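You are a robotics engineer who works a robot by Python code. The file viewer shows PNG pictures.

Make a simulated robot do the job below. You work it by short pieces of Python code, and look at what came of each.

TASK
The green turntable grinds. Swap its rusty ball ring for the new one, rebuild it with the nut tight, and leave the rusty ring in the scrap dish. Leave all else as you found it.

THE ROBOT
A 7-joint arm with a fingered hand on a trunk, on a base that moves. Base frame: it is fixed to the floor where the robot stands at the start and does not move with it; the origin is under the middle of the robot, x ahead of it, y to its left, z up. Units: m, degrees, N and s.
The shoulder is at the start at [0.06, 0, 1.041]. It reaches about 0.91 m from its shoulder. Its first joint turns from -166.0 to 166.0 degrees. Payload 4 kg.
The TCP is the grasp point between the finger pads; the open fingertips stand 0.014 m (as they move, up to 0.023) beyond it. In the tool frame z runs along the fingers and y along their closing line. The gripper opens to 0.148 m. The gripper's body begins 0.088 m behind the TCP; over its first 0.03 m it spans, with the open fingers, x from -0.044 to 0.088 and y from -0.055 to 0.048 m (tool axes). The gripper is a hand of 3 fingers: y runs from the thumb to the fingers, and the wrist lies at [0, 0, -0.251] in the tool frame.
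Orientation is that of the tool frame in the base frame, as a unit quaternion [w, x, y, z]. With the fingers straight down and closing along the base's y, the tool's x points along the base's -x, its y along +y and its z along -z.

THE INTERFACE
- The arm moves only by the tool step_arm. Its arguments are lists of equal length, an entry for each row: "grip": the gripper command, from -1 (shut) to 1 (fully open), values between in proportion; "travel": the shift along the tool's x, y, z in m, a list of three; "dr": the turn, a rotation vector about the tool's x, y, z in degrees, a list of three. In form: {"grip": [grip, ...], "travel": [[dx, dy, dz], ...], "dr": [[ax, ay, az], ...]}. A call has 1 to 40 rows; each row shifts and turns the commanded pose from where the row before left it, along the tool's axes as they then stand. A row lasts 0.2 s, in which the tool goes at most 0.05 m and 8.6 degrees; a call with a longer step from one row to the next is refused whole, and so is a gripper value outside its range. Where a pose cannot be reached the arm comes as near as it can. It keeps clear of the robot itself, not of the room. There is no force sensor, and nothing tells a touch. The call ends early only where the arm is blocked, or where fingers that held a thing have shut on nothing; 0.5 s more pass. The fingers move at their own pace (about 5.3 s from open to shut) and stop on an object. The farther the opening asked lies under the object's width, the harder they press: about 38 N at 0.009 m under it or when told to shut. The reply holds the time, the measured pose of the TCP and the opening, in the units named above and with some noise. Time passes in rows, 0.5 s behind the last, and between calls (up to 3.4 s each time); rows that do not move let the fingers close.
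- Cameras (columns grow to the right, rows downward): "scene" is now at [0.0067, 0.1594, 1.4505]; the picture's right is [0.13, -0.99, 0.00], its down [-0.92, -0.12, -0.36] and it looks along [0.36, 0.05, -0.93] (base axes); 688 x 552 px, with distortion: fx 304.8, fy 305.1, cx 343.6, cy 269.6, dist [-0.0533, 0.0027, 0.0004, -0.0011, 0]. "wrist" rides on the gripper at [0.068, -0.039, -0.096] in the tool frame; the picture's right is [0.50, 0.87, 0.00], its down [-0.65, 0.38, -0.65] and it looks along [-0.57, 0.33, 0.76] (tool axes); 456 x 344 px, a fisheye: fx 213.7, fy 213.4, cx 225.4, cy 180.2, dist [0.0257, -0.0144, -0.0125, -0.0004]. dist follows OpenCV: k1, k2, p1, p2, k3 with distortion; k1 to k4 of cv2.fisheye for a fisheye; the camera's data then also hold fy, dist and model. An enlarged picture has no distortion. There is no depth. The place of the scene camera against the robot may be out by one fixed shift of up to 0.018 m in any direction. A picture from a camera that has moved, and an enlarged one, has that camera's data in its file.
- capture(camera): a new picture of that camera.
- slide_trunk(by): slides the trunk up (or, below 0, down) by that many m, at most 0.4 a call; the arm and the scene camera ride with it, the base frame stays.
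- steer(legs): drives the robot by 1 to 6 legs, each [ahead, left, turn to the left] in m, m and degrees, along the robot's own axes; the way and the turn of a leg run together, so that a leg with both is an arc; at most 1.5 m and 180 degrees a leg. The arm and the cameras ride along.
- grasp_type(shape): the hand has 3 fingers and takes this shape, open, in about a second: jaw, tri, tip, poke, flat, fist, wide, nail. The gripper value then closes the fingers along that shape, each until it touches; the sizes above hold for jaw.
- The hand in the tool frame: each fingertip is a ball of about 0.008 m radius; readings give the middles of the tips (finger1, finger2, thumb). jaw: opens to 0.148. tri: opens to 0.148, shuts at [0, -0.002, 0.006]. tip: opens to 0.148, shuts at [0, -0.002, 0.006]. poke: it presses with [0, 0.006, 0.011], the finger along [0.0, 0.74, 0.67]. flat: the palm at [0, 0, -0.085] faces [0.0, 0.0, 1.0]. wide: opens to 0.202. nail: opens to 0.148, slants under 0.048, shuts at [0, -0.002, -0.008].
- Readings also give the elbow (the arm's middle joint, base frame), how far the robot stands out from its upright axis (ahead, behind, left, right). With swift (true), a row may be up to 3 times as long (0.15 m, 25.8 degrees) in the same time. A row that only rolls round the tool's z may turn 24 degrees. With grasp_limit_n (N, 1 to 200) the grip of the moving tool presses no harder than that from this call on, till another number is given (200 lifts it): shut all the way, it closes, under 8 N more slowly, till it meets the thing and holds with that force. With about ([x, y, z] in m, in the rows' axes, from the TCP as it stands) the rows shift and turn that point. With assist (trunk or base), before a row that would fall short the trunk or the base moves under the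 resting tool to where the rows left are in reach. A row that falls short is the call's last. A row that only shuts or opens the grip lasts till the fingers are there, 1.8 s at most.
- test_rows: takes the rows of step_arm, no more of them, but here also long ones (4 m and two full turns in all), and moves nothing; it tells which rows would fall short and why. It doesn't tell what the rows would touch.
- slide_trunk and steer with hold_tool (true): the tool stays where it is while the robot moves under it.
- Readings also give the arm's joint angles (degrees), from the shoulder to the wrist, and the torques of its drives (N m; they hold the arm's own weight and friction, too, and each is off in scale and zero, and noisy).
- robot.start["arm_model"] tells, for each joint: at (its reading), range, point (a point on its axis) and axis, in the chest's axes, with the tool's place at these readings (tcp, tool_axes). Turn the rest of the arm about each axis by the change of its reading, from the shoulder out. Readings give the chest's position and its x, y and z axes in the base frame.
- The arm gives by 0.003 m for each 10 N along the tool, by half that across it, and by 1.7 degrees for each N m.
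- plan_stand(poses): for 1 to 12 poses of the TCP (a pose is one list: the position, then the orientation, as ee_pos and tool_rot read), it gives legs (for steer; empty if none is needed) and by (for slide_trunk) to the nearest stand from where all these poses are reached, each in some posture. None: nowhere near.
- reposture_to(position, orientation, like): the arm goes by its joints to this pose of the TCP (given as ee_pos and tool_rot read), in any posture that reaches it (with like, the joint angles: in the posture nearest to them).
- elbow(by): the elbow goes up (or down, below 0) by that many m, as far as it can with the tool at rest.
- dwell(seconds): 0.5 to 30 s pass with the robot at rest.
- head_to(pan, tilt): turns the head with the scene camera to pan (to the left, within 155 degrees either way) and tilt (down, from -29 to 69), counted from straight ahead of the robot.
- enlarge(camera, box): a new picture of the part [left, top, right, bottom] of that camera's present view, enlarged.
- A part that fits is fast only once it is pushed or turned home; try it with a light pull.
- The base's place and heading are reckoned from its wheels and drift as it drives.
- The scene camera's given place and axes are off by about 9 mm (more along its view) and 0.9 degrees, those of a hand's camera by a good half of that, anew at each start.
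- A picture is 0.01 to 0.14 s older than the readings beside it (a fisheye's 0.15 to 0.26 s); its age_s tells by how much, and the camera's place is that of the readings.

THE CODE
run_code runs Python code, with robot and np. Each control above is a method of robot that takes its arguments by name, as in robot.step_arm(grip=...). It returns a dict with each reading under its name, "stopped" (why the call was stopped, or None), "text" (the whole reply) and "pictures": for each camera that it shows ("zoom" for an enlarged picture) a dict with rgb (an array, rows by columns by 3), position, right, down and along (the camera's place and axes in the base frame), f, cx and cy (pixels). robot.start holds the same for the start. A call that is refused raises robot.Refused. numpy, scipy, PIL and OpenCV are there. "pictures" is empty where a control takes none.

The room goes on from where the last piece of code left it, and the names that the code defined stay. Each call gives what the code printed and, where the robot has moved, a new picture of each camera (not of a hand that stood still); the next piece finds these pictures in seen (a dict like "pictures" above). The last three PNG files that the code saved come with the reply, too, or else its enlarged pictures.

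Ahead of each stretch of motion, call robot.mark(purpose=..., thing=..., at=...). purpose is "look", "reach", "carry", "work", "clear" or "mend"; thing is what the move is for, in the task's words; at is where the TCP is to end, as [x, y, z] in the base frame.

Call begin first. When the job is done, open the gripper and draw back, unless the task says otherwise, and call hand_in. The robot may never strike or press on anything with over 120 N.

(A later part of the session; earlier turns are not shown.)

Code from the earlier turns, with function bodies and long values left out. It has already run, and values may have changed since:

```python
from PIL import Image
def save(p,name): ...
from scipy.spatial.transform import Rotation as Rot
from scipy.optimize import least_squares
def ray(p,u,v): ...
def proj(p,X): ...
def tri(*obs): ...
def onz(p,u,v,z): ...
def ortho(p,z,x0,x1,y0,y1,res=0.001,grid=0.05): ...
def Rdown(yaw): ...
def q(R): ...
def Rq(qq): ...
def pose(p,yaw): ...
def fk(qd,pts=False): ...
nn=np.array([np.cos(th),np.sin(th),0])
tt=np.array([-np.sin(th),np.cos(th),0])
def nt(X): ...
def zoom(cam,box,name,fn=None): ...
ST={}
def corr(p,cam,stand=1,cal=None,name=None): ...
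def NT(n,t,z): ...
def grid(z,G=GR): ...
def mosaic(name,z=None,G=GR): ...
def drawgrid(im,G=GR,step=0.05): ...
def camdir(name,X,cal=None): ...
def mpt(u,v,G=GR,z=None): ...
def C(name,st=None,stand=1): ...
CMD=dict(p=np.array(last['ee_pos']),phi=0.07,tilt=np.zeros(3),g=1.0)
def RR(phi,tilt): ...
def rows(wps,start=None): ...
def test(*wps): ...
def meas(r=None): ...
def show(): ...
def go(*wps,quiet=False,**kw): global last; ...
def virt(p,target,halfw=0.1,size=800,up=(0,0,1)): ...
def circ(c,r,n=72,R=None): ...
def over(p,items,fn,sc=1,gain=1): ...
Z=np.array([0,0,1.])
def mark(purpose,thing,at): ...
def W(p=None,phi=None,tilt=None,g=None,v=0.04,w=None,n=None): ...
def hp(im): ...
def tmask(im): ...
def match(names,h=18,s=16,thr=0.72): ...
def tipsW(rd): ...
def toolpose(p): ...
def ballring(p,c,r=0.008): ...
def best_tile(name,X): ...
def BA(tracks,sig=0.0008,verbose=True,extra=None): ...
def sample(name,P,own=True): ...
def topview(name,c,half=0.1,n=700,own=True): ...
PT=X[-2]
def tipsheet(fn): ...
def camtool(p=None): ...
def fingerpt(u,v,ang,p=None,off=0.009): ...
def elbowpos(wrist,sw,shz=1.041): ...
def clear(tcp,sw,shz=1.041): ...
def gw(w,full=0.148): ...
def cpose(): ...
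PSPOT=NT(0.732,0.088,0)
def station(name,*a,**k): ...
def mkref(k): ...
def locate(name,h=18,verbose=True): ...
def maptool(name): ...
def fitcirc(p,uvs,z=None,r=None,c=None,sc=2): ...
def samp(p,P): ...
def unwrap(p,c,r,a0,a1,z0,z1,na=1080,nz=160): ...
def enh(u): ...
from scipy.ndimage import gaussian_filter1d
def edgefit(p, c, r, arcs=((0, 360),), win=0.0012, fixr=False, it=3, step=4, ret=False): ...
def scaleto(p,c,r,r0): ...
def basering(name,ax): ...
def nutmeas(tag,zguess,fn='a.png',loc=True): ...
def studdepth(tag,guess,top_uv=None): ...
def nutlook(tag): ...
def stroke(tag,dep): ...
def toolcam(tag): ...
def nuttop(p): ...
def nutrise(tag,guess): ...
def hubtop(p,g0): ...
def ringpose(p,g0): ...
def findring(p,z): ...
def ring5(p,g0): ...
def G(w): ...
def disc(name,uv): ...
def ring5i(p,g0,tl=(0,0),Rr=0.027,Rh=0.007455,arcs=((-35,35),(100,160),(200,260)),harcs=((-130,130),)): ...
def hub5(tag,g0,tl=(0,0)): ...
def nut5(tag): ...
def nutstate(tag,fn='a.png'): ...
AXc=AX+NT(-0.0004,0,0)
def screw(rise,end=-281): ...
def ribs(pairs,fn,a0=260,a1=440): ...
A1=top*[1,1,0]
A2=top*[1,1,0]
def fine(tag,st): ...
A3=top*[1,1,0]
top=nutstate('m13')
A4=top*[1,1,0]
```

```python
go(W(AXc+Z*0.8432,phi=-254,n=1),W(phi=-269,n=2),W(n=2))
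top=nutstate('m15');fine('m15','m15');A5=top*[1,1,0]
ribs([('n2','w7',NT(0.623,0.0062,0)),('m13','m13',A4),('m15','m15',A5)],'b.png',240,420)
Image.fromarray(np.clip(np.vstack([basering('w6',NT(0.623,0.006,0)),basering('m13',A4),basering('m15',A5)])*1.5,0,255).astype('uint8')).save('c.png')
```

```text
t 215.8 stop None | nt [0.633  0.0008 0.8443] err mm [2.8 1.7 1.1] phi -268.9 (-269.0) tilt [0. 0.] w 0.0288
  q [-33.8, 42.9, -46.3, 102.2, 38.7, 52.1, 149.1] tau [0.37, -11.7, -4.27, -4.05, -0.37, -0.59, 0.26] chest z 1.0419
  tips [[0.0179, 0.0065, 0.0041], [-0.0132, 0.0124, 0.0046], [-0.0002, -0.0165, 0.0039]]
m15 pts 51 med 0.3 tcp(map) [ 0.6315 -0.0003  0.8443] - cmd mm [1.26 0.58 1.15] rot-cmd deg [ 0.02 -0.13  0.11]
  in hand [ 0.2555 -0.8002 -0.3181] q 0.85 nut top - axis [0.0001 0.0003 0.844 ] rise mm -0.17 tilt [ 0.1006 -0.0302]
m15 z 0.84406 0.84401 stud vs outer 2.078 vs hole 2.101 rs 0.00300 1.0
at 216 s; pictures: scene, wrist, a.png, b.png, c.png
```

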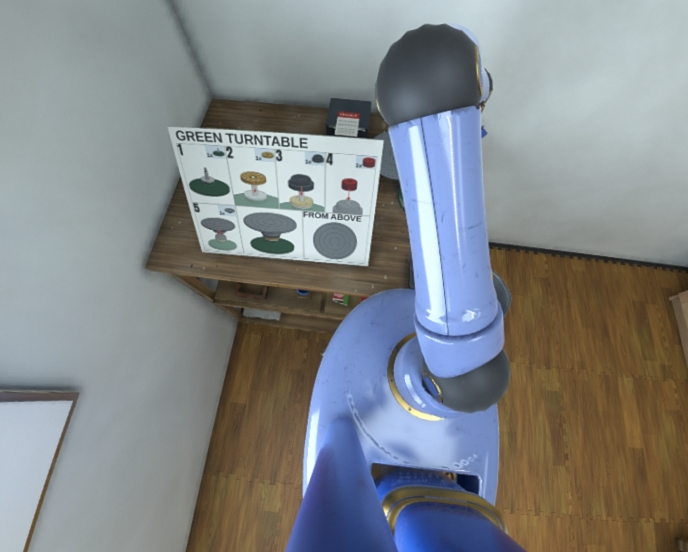

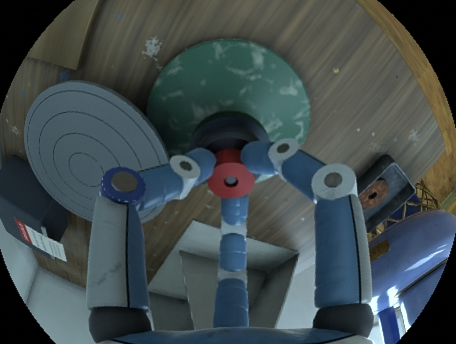

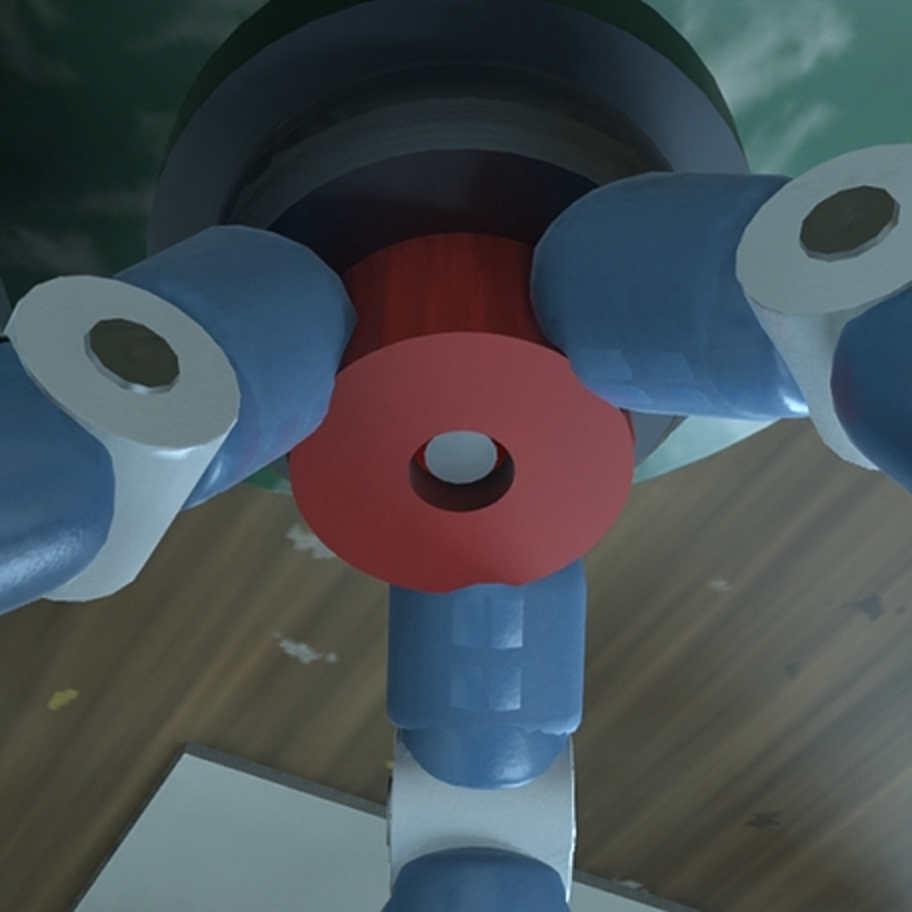

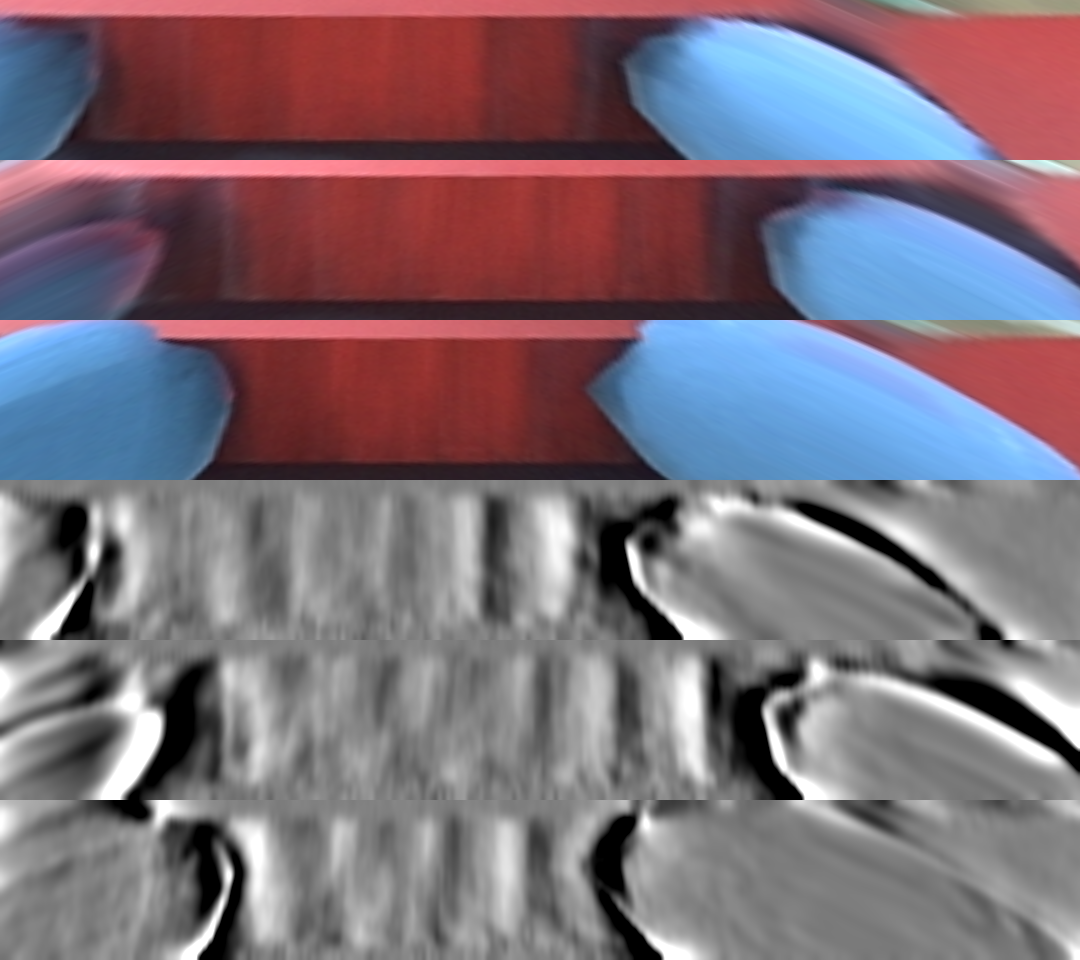

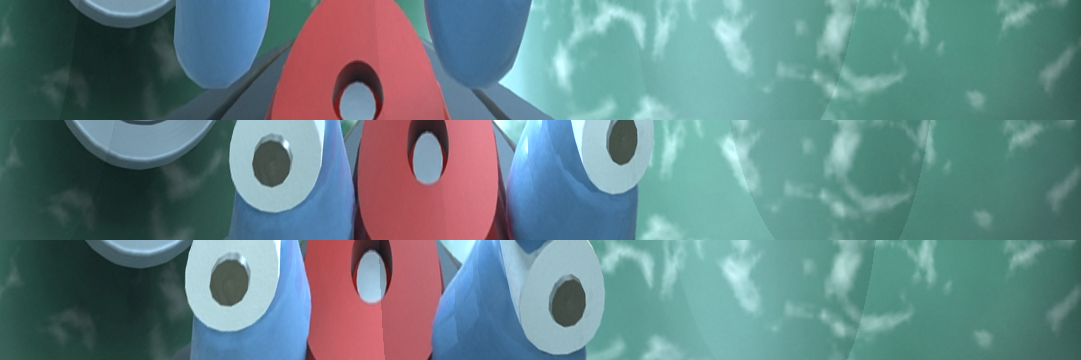

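```python
mark('clear','nut',AXc+Z*0.878)
go(W(AXc+Z*0.8452,g=G(0.03),n=1),W(g=G(0.042),n=1),W(AXc+Z*0.878,phi=-260,g=G(0.06),n=2),quiet=True)
mark('reach','turntable plate',PSPOT+Z*0.794)
last=robot.grasp_type(shape='wide');CMD['g']=1.0
def G(w): return gw(w,0.202)
station('q1');locate('q1');zoom('wrist',[180,110,280,210],'q1','a.png');fine('q1','q1');c,q_=nuttop(C('q1','q1'));print('nut',nt(c))
def platefit(name,g0):
    c=np.array(g0);o=corr(ST[name]['full'],'wrist',1,name=name)['position'];x=np.r_[c,0,0]
    for win in (0.004,0.002,0.001):
        n=np.array([x[3],x[4],1]);Rn=Rot.align_vectors([n/np.linalg.norm(n)],[[0,0,1]])[0];PP=[]
        for r in (0.02,0.04,0.06,0.078):
            A=np.radians(np.arange(0,360,6));E=Rn.apply(np.stack([np.cos(A),np.sin(A),0*A],1));s=np.linspace(-win,win,61)
            I=np.nan_to_num(sample(name,(x[:3]+E[:,None]*(r+s)[None,:,None]).reshape(-1,3)),nan=128).mean(1).reshape(len(A),-1)
            j=gaussian_filter1d(I,0.0003/(s[1]-s[0]),axis=1,order=2).argmax(1);PP.append((x[:3]+E*(r+s[j])[:,None]-o,r))
        def res(x):
            n=np.array([x[3],x[4],1]);return np.concatenate([(np.linalg.norm(o+d*((x[:3]-o)@n/(d@n))[:,None]-x[:3],axis=1)-r)/(win/8) for d,r in PP])
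        s_=least_squares(res,x,loss='cauchy',x_scale=0.001);x=s_.x
    return x[:3],np.degrees(nt(np.r_[x[3:],1])[:2]),round(float(np.mean(np.abs(s_.fun)<2)),2)
for k,g0 in [('w3',PT),('w6',NT(0.733,0.088,0.802)),('q1',NT(0.733,0.088,0.802))]:
    c,tl,q_=platefit(k,g0);print(k,nt(c),tl,q_)
PC=c
PG=PC*[1,1,0]+NT(-0.0005,-0.0003,0)
go(W(AXc*0.15+PG*0.85+Z*0.872,phi=-251,g=G(0.194),v=0.03),W(PG+Z*0.85,phi=-250,n=2),W(PG+Z*0.803,v=0.018),W(PG+Z*0.7938,n=2),W(n=2))
station('q2');locate('q2');c,tl,q_=platefit('q2',PC);tp,R=maptool('q2');print('plate - tcp',nt(c-tp),q_,'elbow',nt(np.array(last['elbow'])))
```

```text
q1 pts 105 med 0.16 tcp(map) [ 0.6302 -0.0013  0.8778] - cmd mm [-0.04 -0.39 -0.15] rot-cmd deg [-0.04 -0.11 -0.07]
q1 z 0.84434 0.84420 stud vs outer 2.029 vs hole 2.105 rs 0.00300 1.0
nut [ 0.6308 -0.0009  0.8443]
w3 [0.623  0.0063 0.8602] [-0.0059 -0.0503] 1.0
w6 [0.7336 0.0885 0.8011] [-0.0646 -0.0455] 0.8
q1 [0.7336 0.0884 0.8013] [-0.0154 -0.0015] 0.79
t 221.9 stop None | nt [0.7346 0.0882 0.7929] err mm [ 1.5  0.1 -0.9] phi -250.0 (-250.0) tilt [-0.17  0.15] w 0.1945
  q [-29.2, 60.7, -37.5, 71.5, 37.6, 60.0, 147.5] tau [-1.7, -18.63, -3.18, -4.57, 0.09, -0.09, 0.07] chest z 1.0419
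  tips [[0.0913, 0.0526, -0.0089], [-0.0918, 0.0535, -0.0087], [0.0003, -0.1046, -0.0102]]
q2 pts 73 med 0.28 tcp(map) [0.7336 0.0874 0.7931] - cmd mm [ 0.49 -0.71 -0.73] rot-cmd deg [-0.32  0.15  0.02]
plate - tcp [-0.0003  0.0011  0.0084] 1.0 elbow [0.4434 0.1319 1.1793]
at 222 s; pictures: scene, wrist, a.png
```

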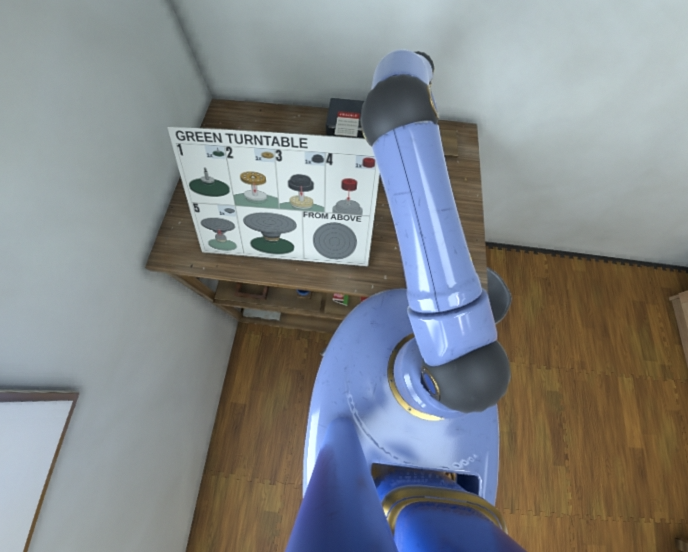

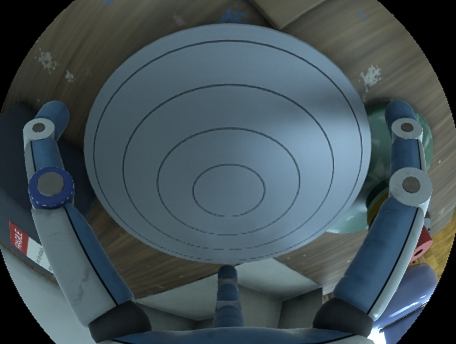

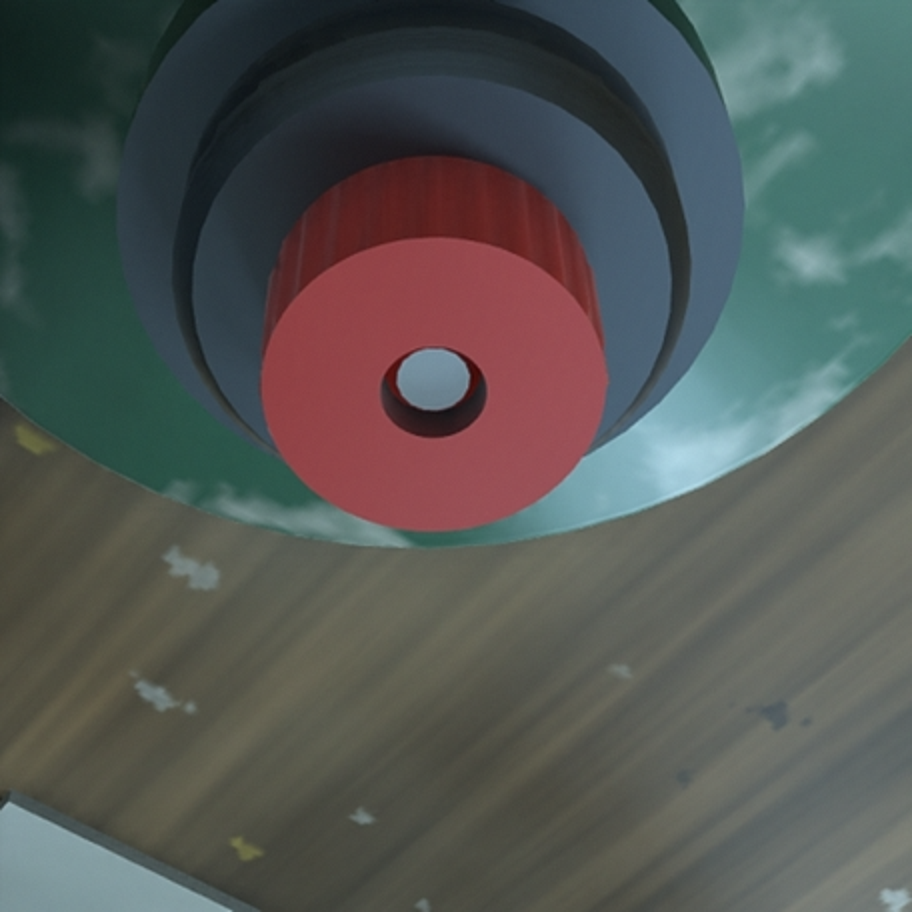

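```python
AX=NT(0.6307,-0.0007,0)
PG=PG+NT(-0.0003,0.0009,0)
go(W(PG+Z*0.7942,g=G(0.186),n=1),W(g=G(0.15),n=1),W(n=1),grasp_limit_n=30)
mark('carry','turntable plate',AX+Z*0.852)
go(W(PG+Z*0.80,n=2),W(PG+Z*0.812,n=1))
station('q3');locate('q3');tp,R=maptool('q3');c,tl,q_=platefit('q3',tp+Z*0.0075);print('plate - tcp',nt(c-tp),tl,q_)
if abs((c-tp)[2]-0.0075)<0.002 and q_>0.8:
    PB=AX-(c-tp)*[1,1,0]
    go(W(PG+Z*0.868,v=0.02),W(PG*0.9+PB*0.1+Z*0.892,n=2),W(PG*0.12+PB*0.88+Z*0.90,v=0.028),W(PB+Z*0.893,n=2),W(PB+Z*0.885,n=1),W(PB+Z*0.870,n=3),W(n=3))
    station('q4');locate('q4');tp,R=maptool('q4');c,tl,q_=platefit('q4',tp+Z*0.0075);print('plate - axis',nt(c-AX),tl,q_,'socket',nt(c-AX)[:2]-np.radians(tl)*0.043)
    zoom('scene',[375,140,455,220],'sq4','a.png')
```

```text
t 223.8 stop None | nt [0.7345 0.09   0.7942] err mm [1.7 1.  0. ] phi -250.0 (-250.0) tilt [-0.42  0.22] w 0.1671
  q [-29.5, 60.8, -37.6, 71.1, 37.4, 60.4, 148.0] tau [-0.46, -16.42, -3.32, -3.27, -0.26, -0.26, 0.02] chest z 1.042
  tips [[0.0797, 0.0468, -0.0017], [-0.0771, 0.0445, 0.0014], [0.0007, -0.0886, 0.0011]]
t 224.9 stop None | nt [0.7331 0.089  0.8102] err mm [ 0.4  0.1 -1.8] phi -250.0 (-250.0) tilt [-0.25  0.06] w 0.1657
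  q [-29.6, 59.1, -38.1, 71.2, 36.8, 61.8, 148.1] tau [-1.79, -20.99, -4.12, -6.08, -0.05, 0.07, 0.1] chest z 1.0413
  tips [[0.0797, 0.0468, -0.0017], [-0.0771, 0.0445, 0.0014], [0.0007, -0.0886, 0.0011]]
q3 pts 68 med 0.22 tcp(map) [0.7344 0.0882 0.8089] - cmd mm [ 1.63 -0.77 -3.1 ] rot-cmd deg [-0.23  0.16  0.07]
plate - tcp [-0.0003 -0.0018  0.0063] [-0.1604 -0.3217] 1.0
t 228.9 stop None | nt [0.6337 0.0016 0.8701] err mm [2.7 0.5 0.1] phi -250.0 (-250.0) tilt [-0.25  0.06] w 0.1658
  q [-32.6, 39.1, -44.3, 100.8, 32.7, 53.9, 134.7] tau [-1.52, -15.48, -3.59, -6.01, 0.08, -0.03, 0.06] chest z 1.0412
  tips [[0.0797, 0.0468, -0.0017], [-0.077, 0.0424, 0.0011], [-0.0004, -0.0892, 0.0011]]
q4 pts 85 med 0.14 tcp(map) [0.6332 0.0002 0.8695] - cmd mm [ 2.13 -0.85 -0.51] rot-cmd deg [-0.16  0.07  0.1 ]
plate - axis [ 0.0023 -0.0006  0.8757] [-0.2806 -0.4742] 1.0 socket [ 0.0025 -0.0002]
at 229 s; pictures: scene, wrist, a.png
```

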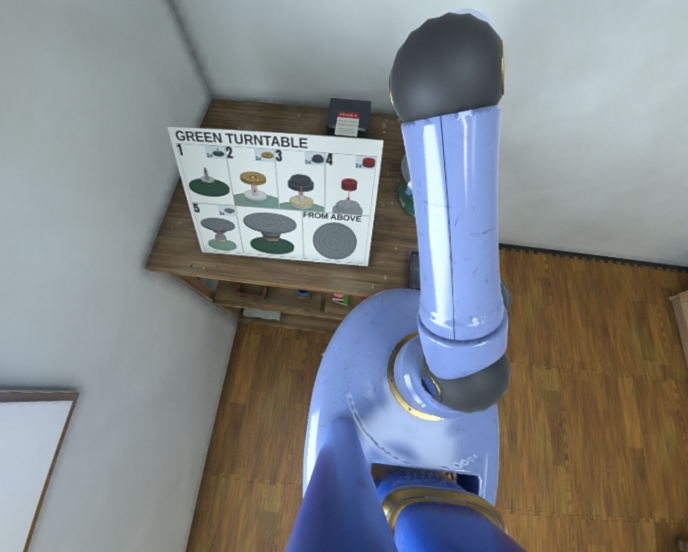

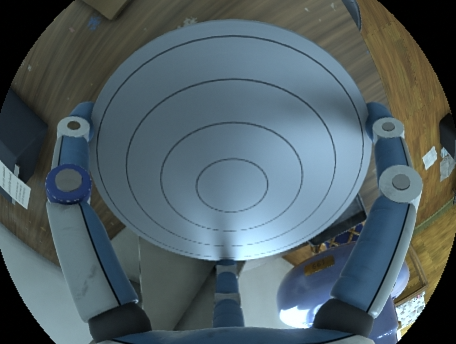

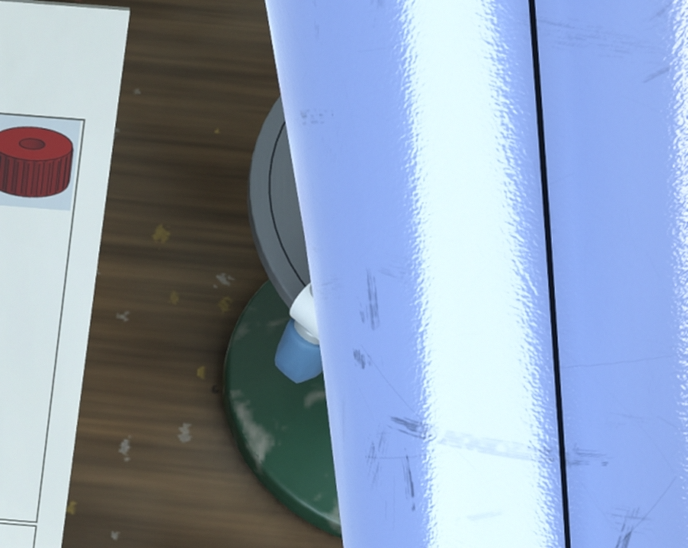

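```python
PB=PB+NT(-0.0023,0.0006,0)
go(W(PB+Z*0.8695,tilt=-0.4*nn+0.25*tt,n=2),W(PB+Z*0.856,n=6),W(PB+Z*0.8525,n=2),W(n=3))
station('q5');locate('q5');tp,R=maptool('q5');c,tl,q_=platefit('q5',tp+Z*0.0065);print('plate - axis',nt(c-AX),tl,q_)
zoom('scene',[375,140,455,220],'sq5','a.png')
```

```text
t 232.0 stop None | nt [0.6322 0.0028 0.8539] err mm [3.5 1.1 1.4] phi -250.0 (-250.0) tilt [-0.43  0.38] w 0.1658
  q [-32.3, 40.4, -43.3, 101.8, 33.8, 51.9, 134.2] tau [-1.61, -14.51, -2.98, -4.86, 0.14, -0.01, 0.05] chest z 1.0412
  tips [[0.08, 0.0449, -0.0013], [-0.077, 0.0424, 0.0011], [-0.0004, -0.0892, 0.0011]]
q5 pts 72 med 0.18 tcp(map) [0.6311 0.0018 0.8536] - cmd mm [2.33 0.16 1.12] rot-cmd deg [-0.06 -0.02  0.14]
plate - axis [0.0003 0.001  0.8601] [-0.0766 -0.0677] 1.0
at 232 s; pictures: scene, wrist, a.png
```

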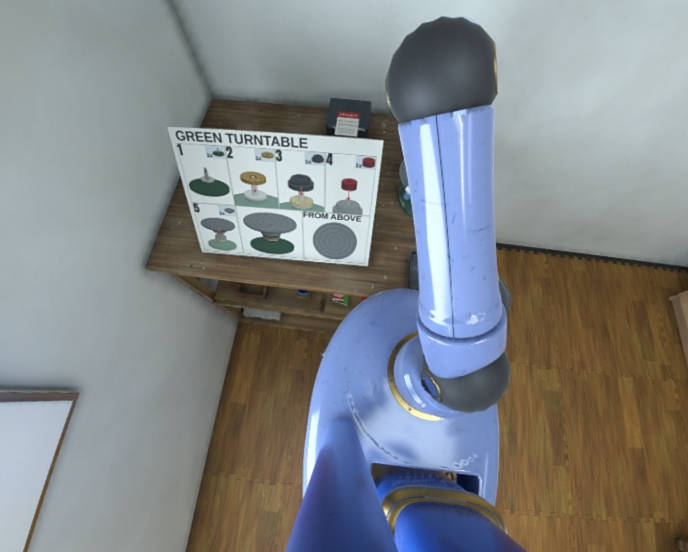

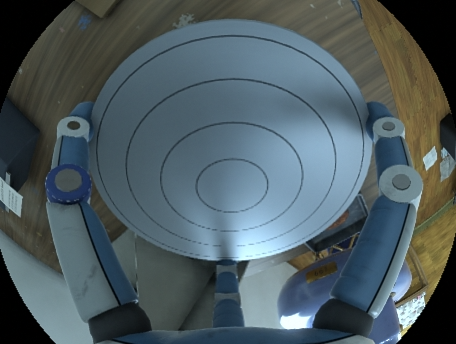

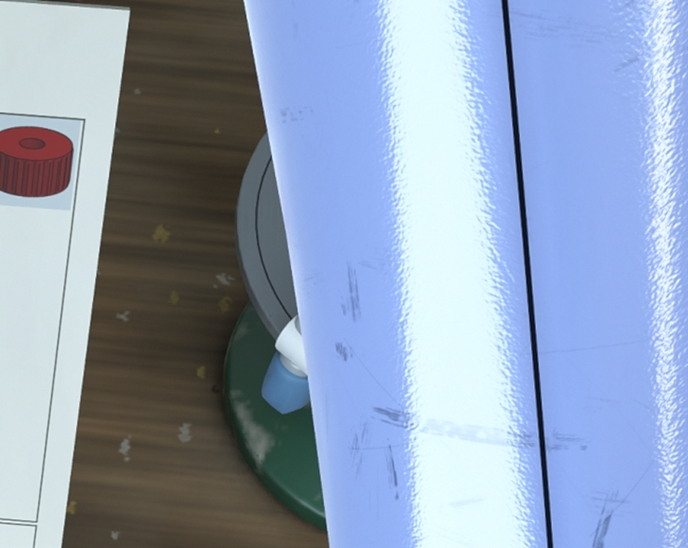

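```python
PB=PB+NT(-0.0003,-0.0011,0)
mark('work','turntable plate',PB+Z*0.849)
go(W(PB+Z*0.8527,n=2),W(PB+Z*0.849,n=2),W(n=3))
station('q6');locate('q6');tp,R=maptool('q6');c,tl,q_=platefit('q6',AX+Z*0.86);print('plate - axis',nt(c-AX),tl,q_)
```

```text
t 233.9 stop None | nt [0.6299 0.0011 0.8524] err mm [1.5 0.5 3.4] phi -250.0 (-250.0) tilt [-0.58  0.21] w 0.1659
  q [-32.2, 40.5, -43.2, 102.0, 33.8, 51.6, 134.0] tau [-1.11, -11.46, -2.37, -3.33, 0.02, -0.06, 0.06] chest z 1.0408
  tips [[0.08, 0.0449, -0.0013], [-0.077, 0.0424, 0.0011], [-0.0004, -0.0892, 0.0011]]
q6 pts 57 med 0.18 tcp(map) [0.6304 0.0006 0.853 ] - cmd mm [1.99 0.03 4.02] rot-cmd deg [-0.2  -0.05  0.06]
plate - axis [-0.     -0.0002  0.8604] [-0.0145 -0.1213] 1.0
at 234 s; pictures: scene, wrist, 1050_zoom.png, 1051_zoom.png, 1052_zoom.png
```

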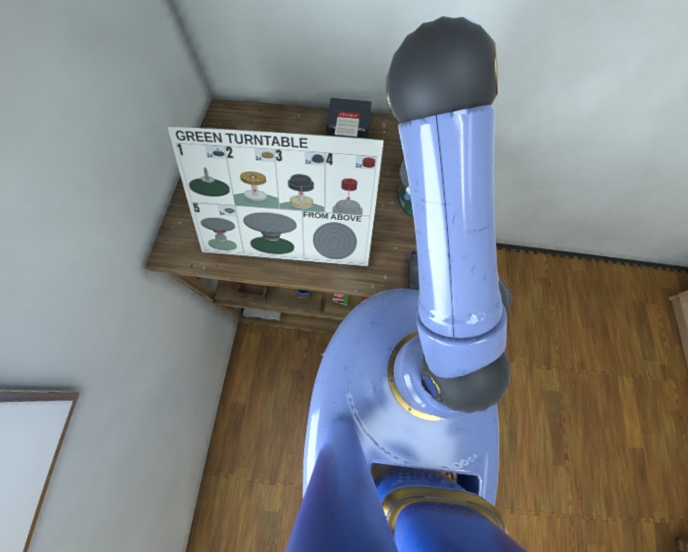

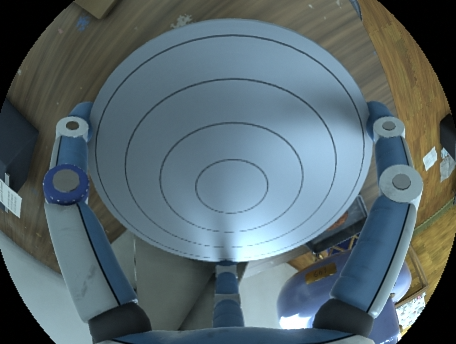

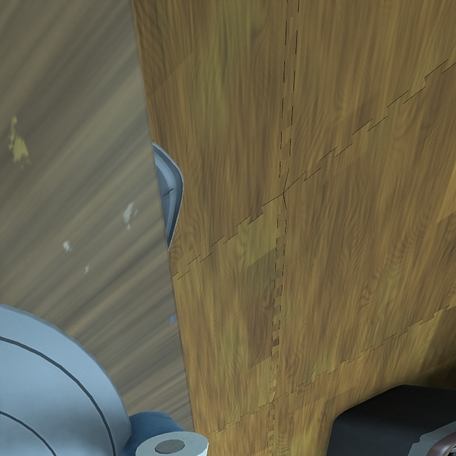

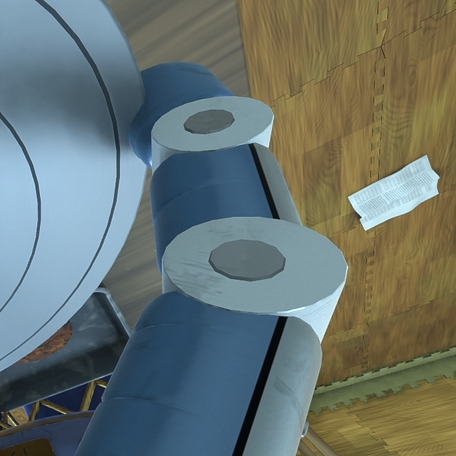

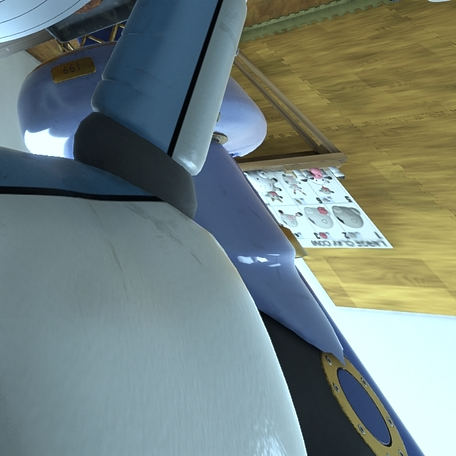

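```python
END=NT(0.50,-0.23,0.98)
mark('clear','green turntable',END)
go(W(PB+Z*0.852,n=1),W(g=1.0,n=1),W(PB+Z*0.895,tilt=[0,0,0],v=0.022),W(PB*0.85+END*[.15,.15,0]+Z*0.935,n=2),W(END,phi=-280,v=0.04),W(n=3))
station('e1');locate('e1');c,tl,q_=platefit('e1',AX+Z*0.86);print('plate - axis',nt(c-AX),tl,q_)
station('se','scene');locate('se')
Image.fromarray(np.hstack([mosaic('s1'),mosaic('se')])).save('a.png')
v=virt(best_tile('e1',AX+Z*0.81),AX+Z*0.81,0.1);over(v,[],'b.png',gain=1.3)
zoom('scene',[150,85,500,315],'final','c.png')
```

```text
t 238.0 stop None | nt [ 0.501  -0.233   0.9802] err mm [ 1.  -3.   0.2] phi -280.0 (-280.0) tilt [ 0.22 -0.13] w 0.2011
  q [-16.7, 23.4, -63.5, 107.3, 23.5, 63.9, 134.3] tau [-2.05, -7.62, -2.12, -5.49, 0.03, -0.13, 0.1] chest z 1.0408
  tips [[0.0963, 0.0549, -0.0114], [-0.096, 0.0547, -0.0129], [0.0001, -0.1077, -0.013]]
e1 pts 120 med 0.12 tcp(map) [ 0.5004 -0.2328  0.9804] - cmd mm [ 0.36 -2.75  0.43] rot-cmd deg [ 0.24 -0.11  0.16]
plate - axis [ 0.0002 -0.0003  0.8602] [-0.0005 -0.0099] 0.87
at 238 s; pictures: scene, wrist, a.png, b.png, c.png
```

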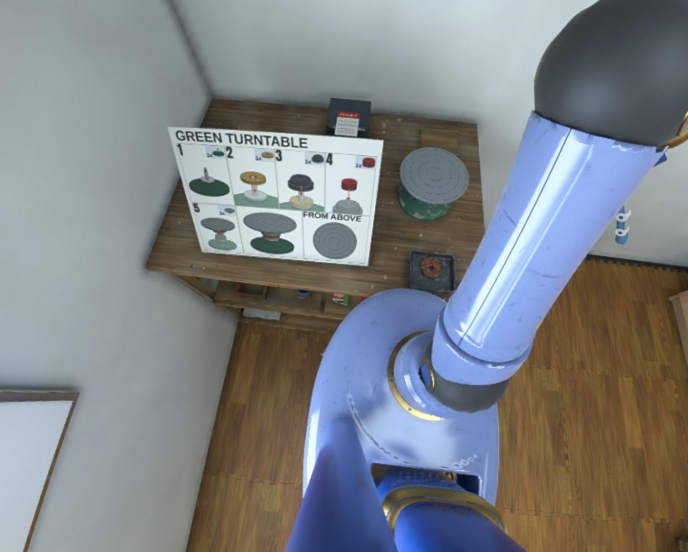

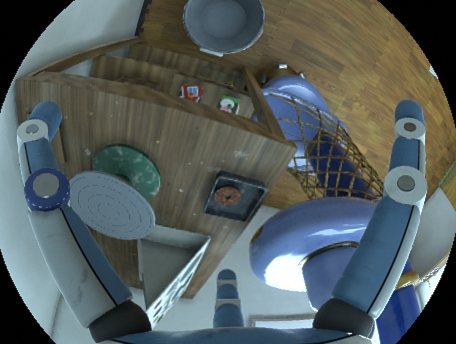

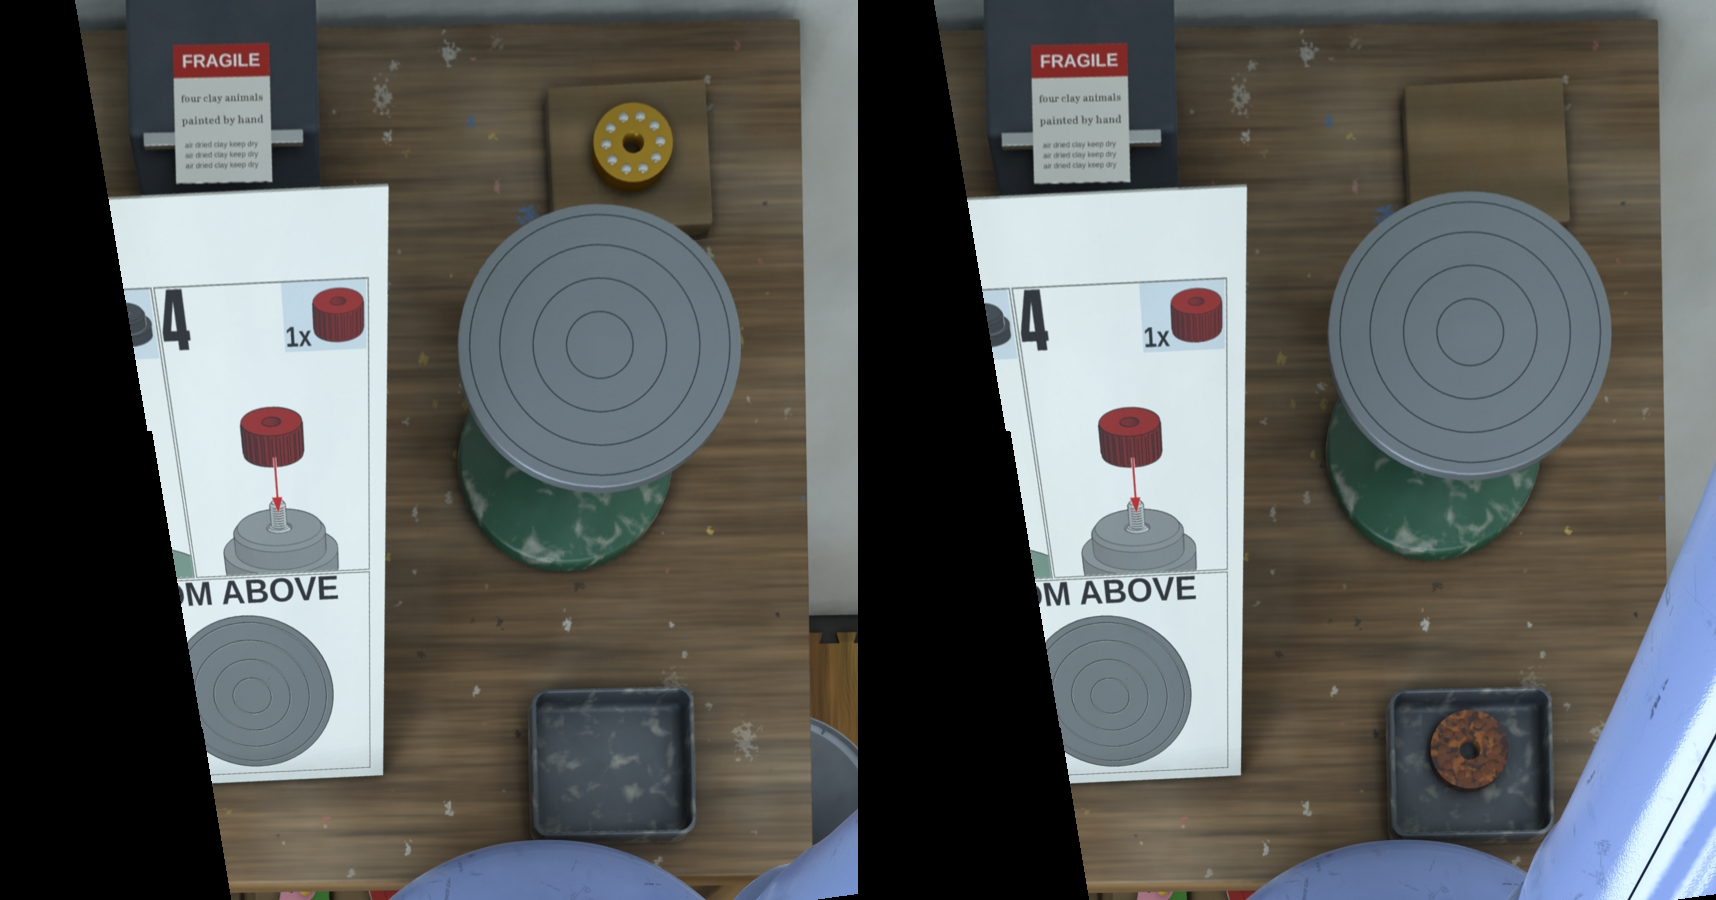

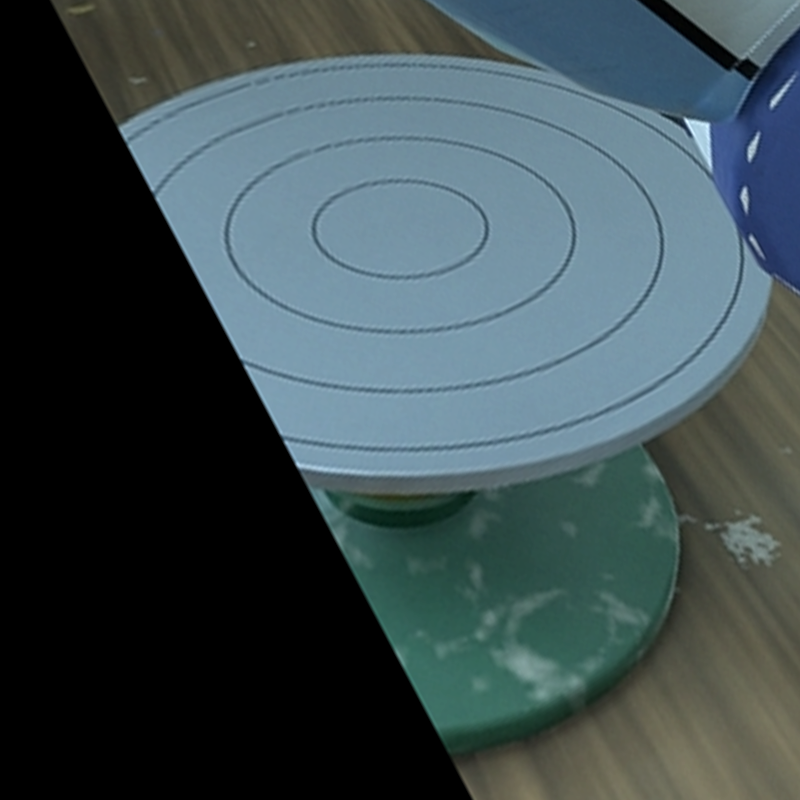

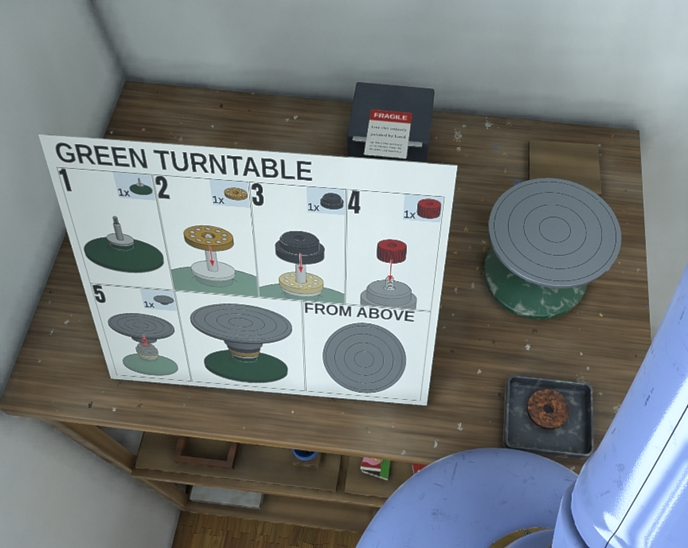

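Request:
hand_in()

```text
Handed in.
```

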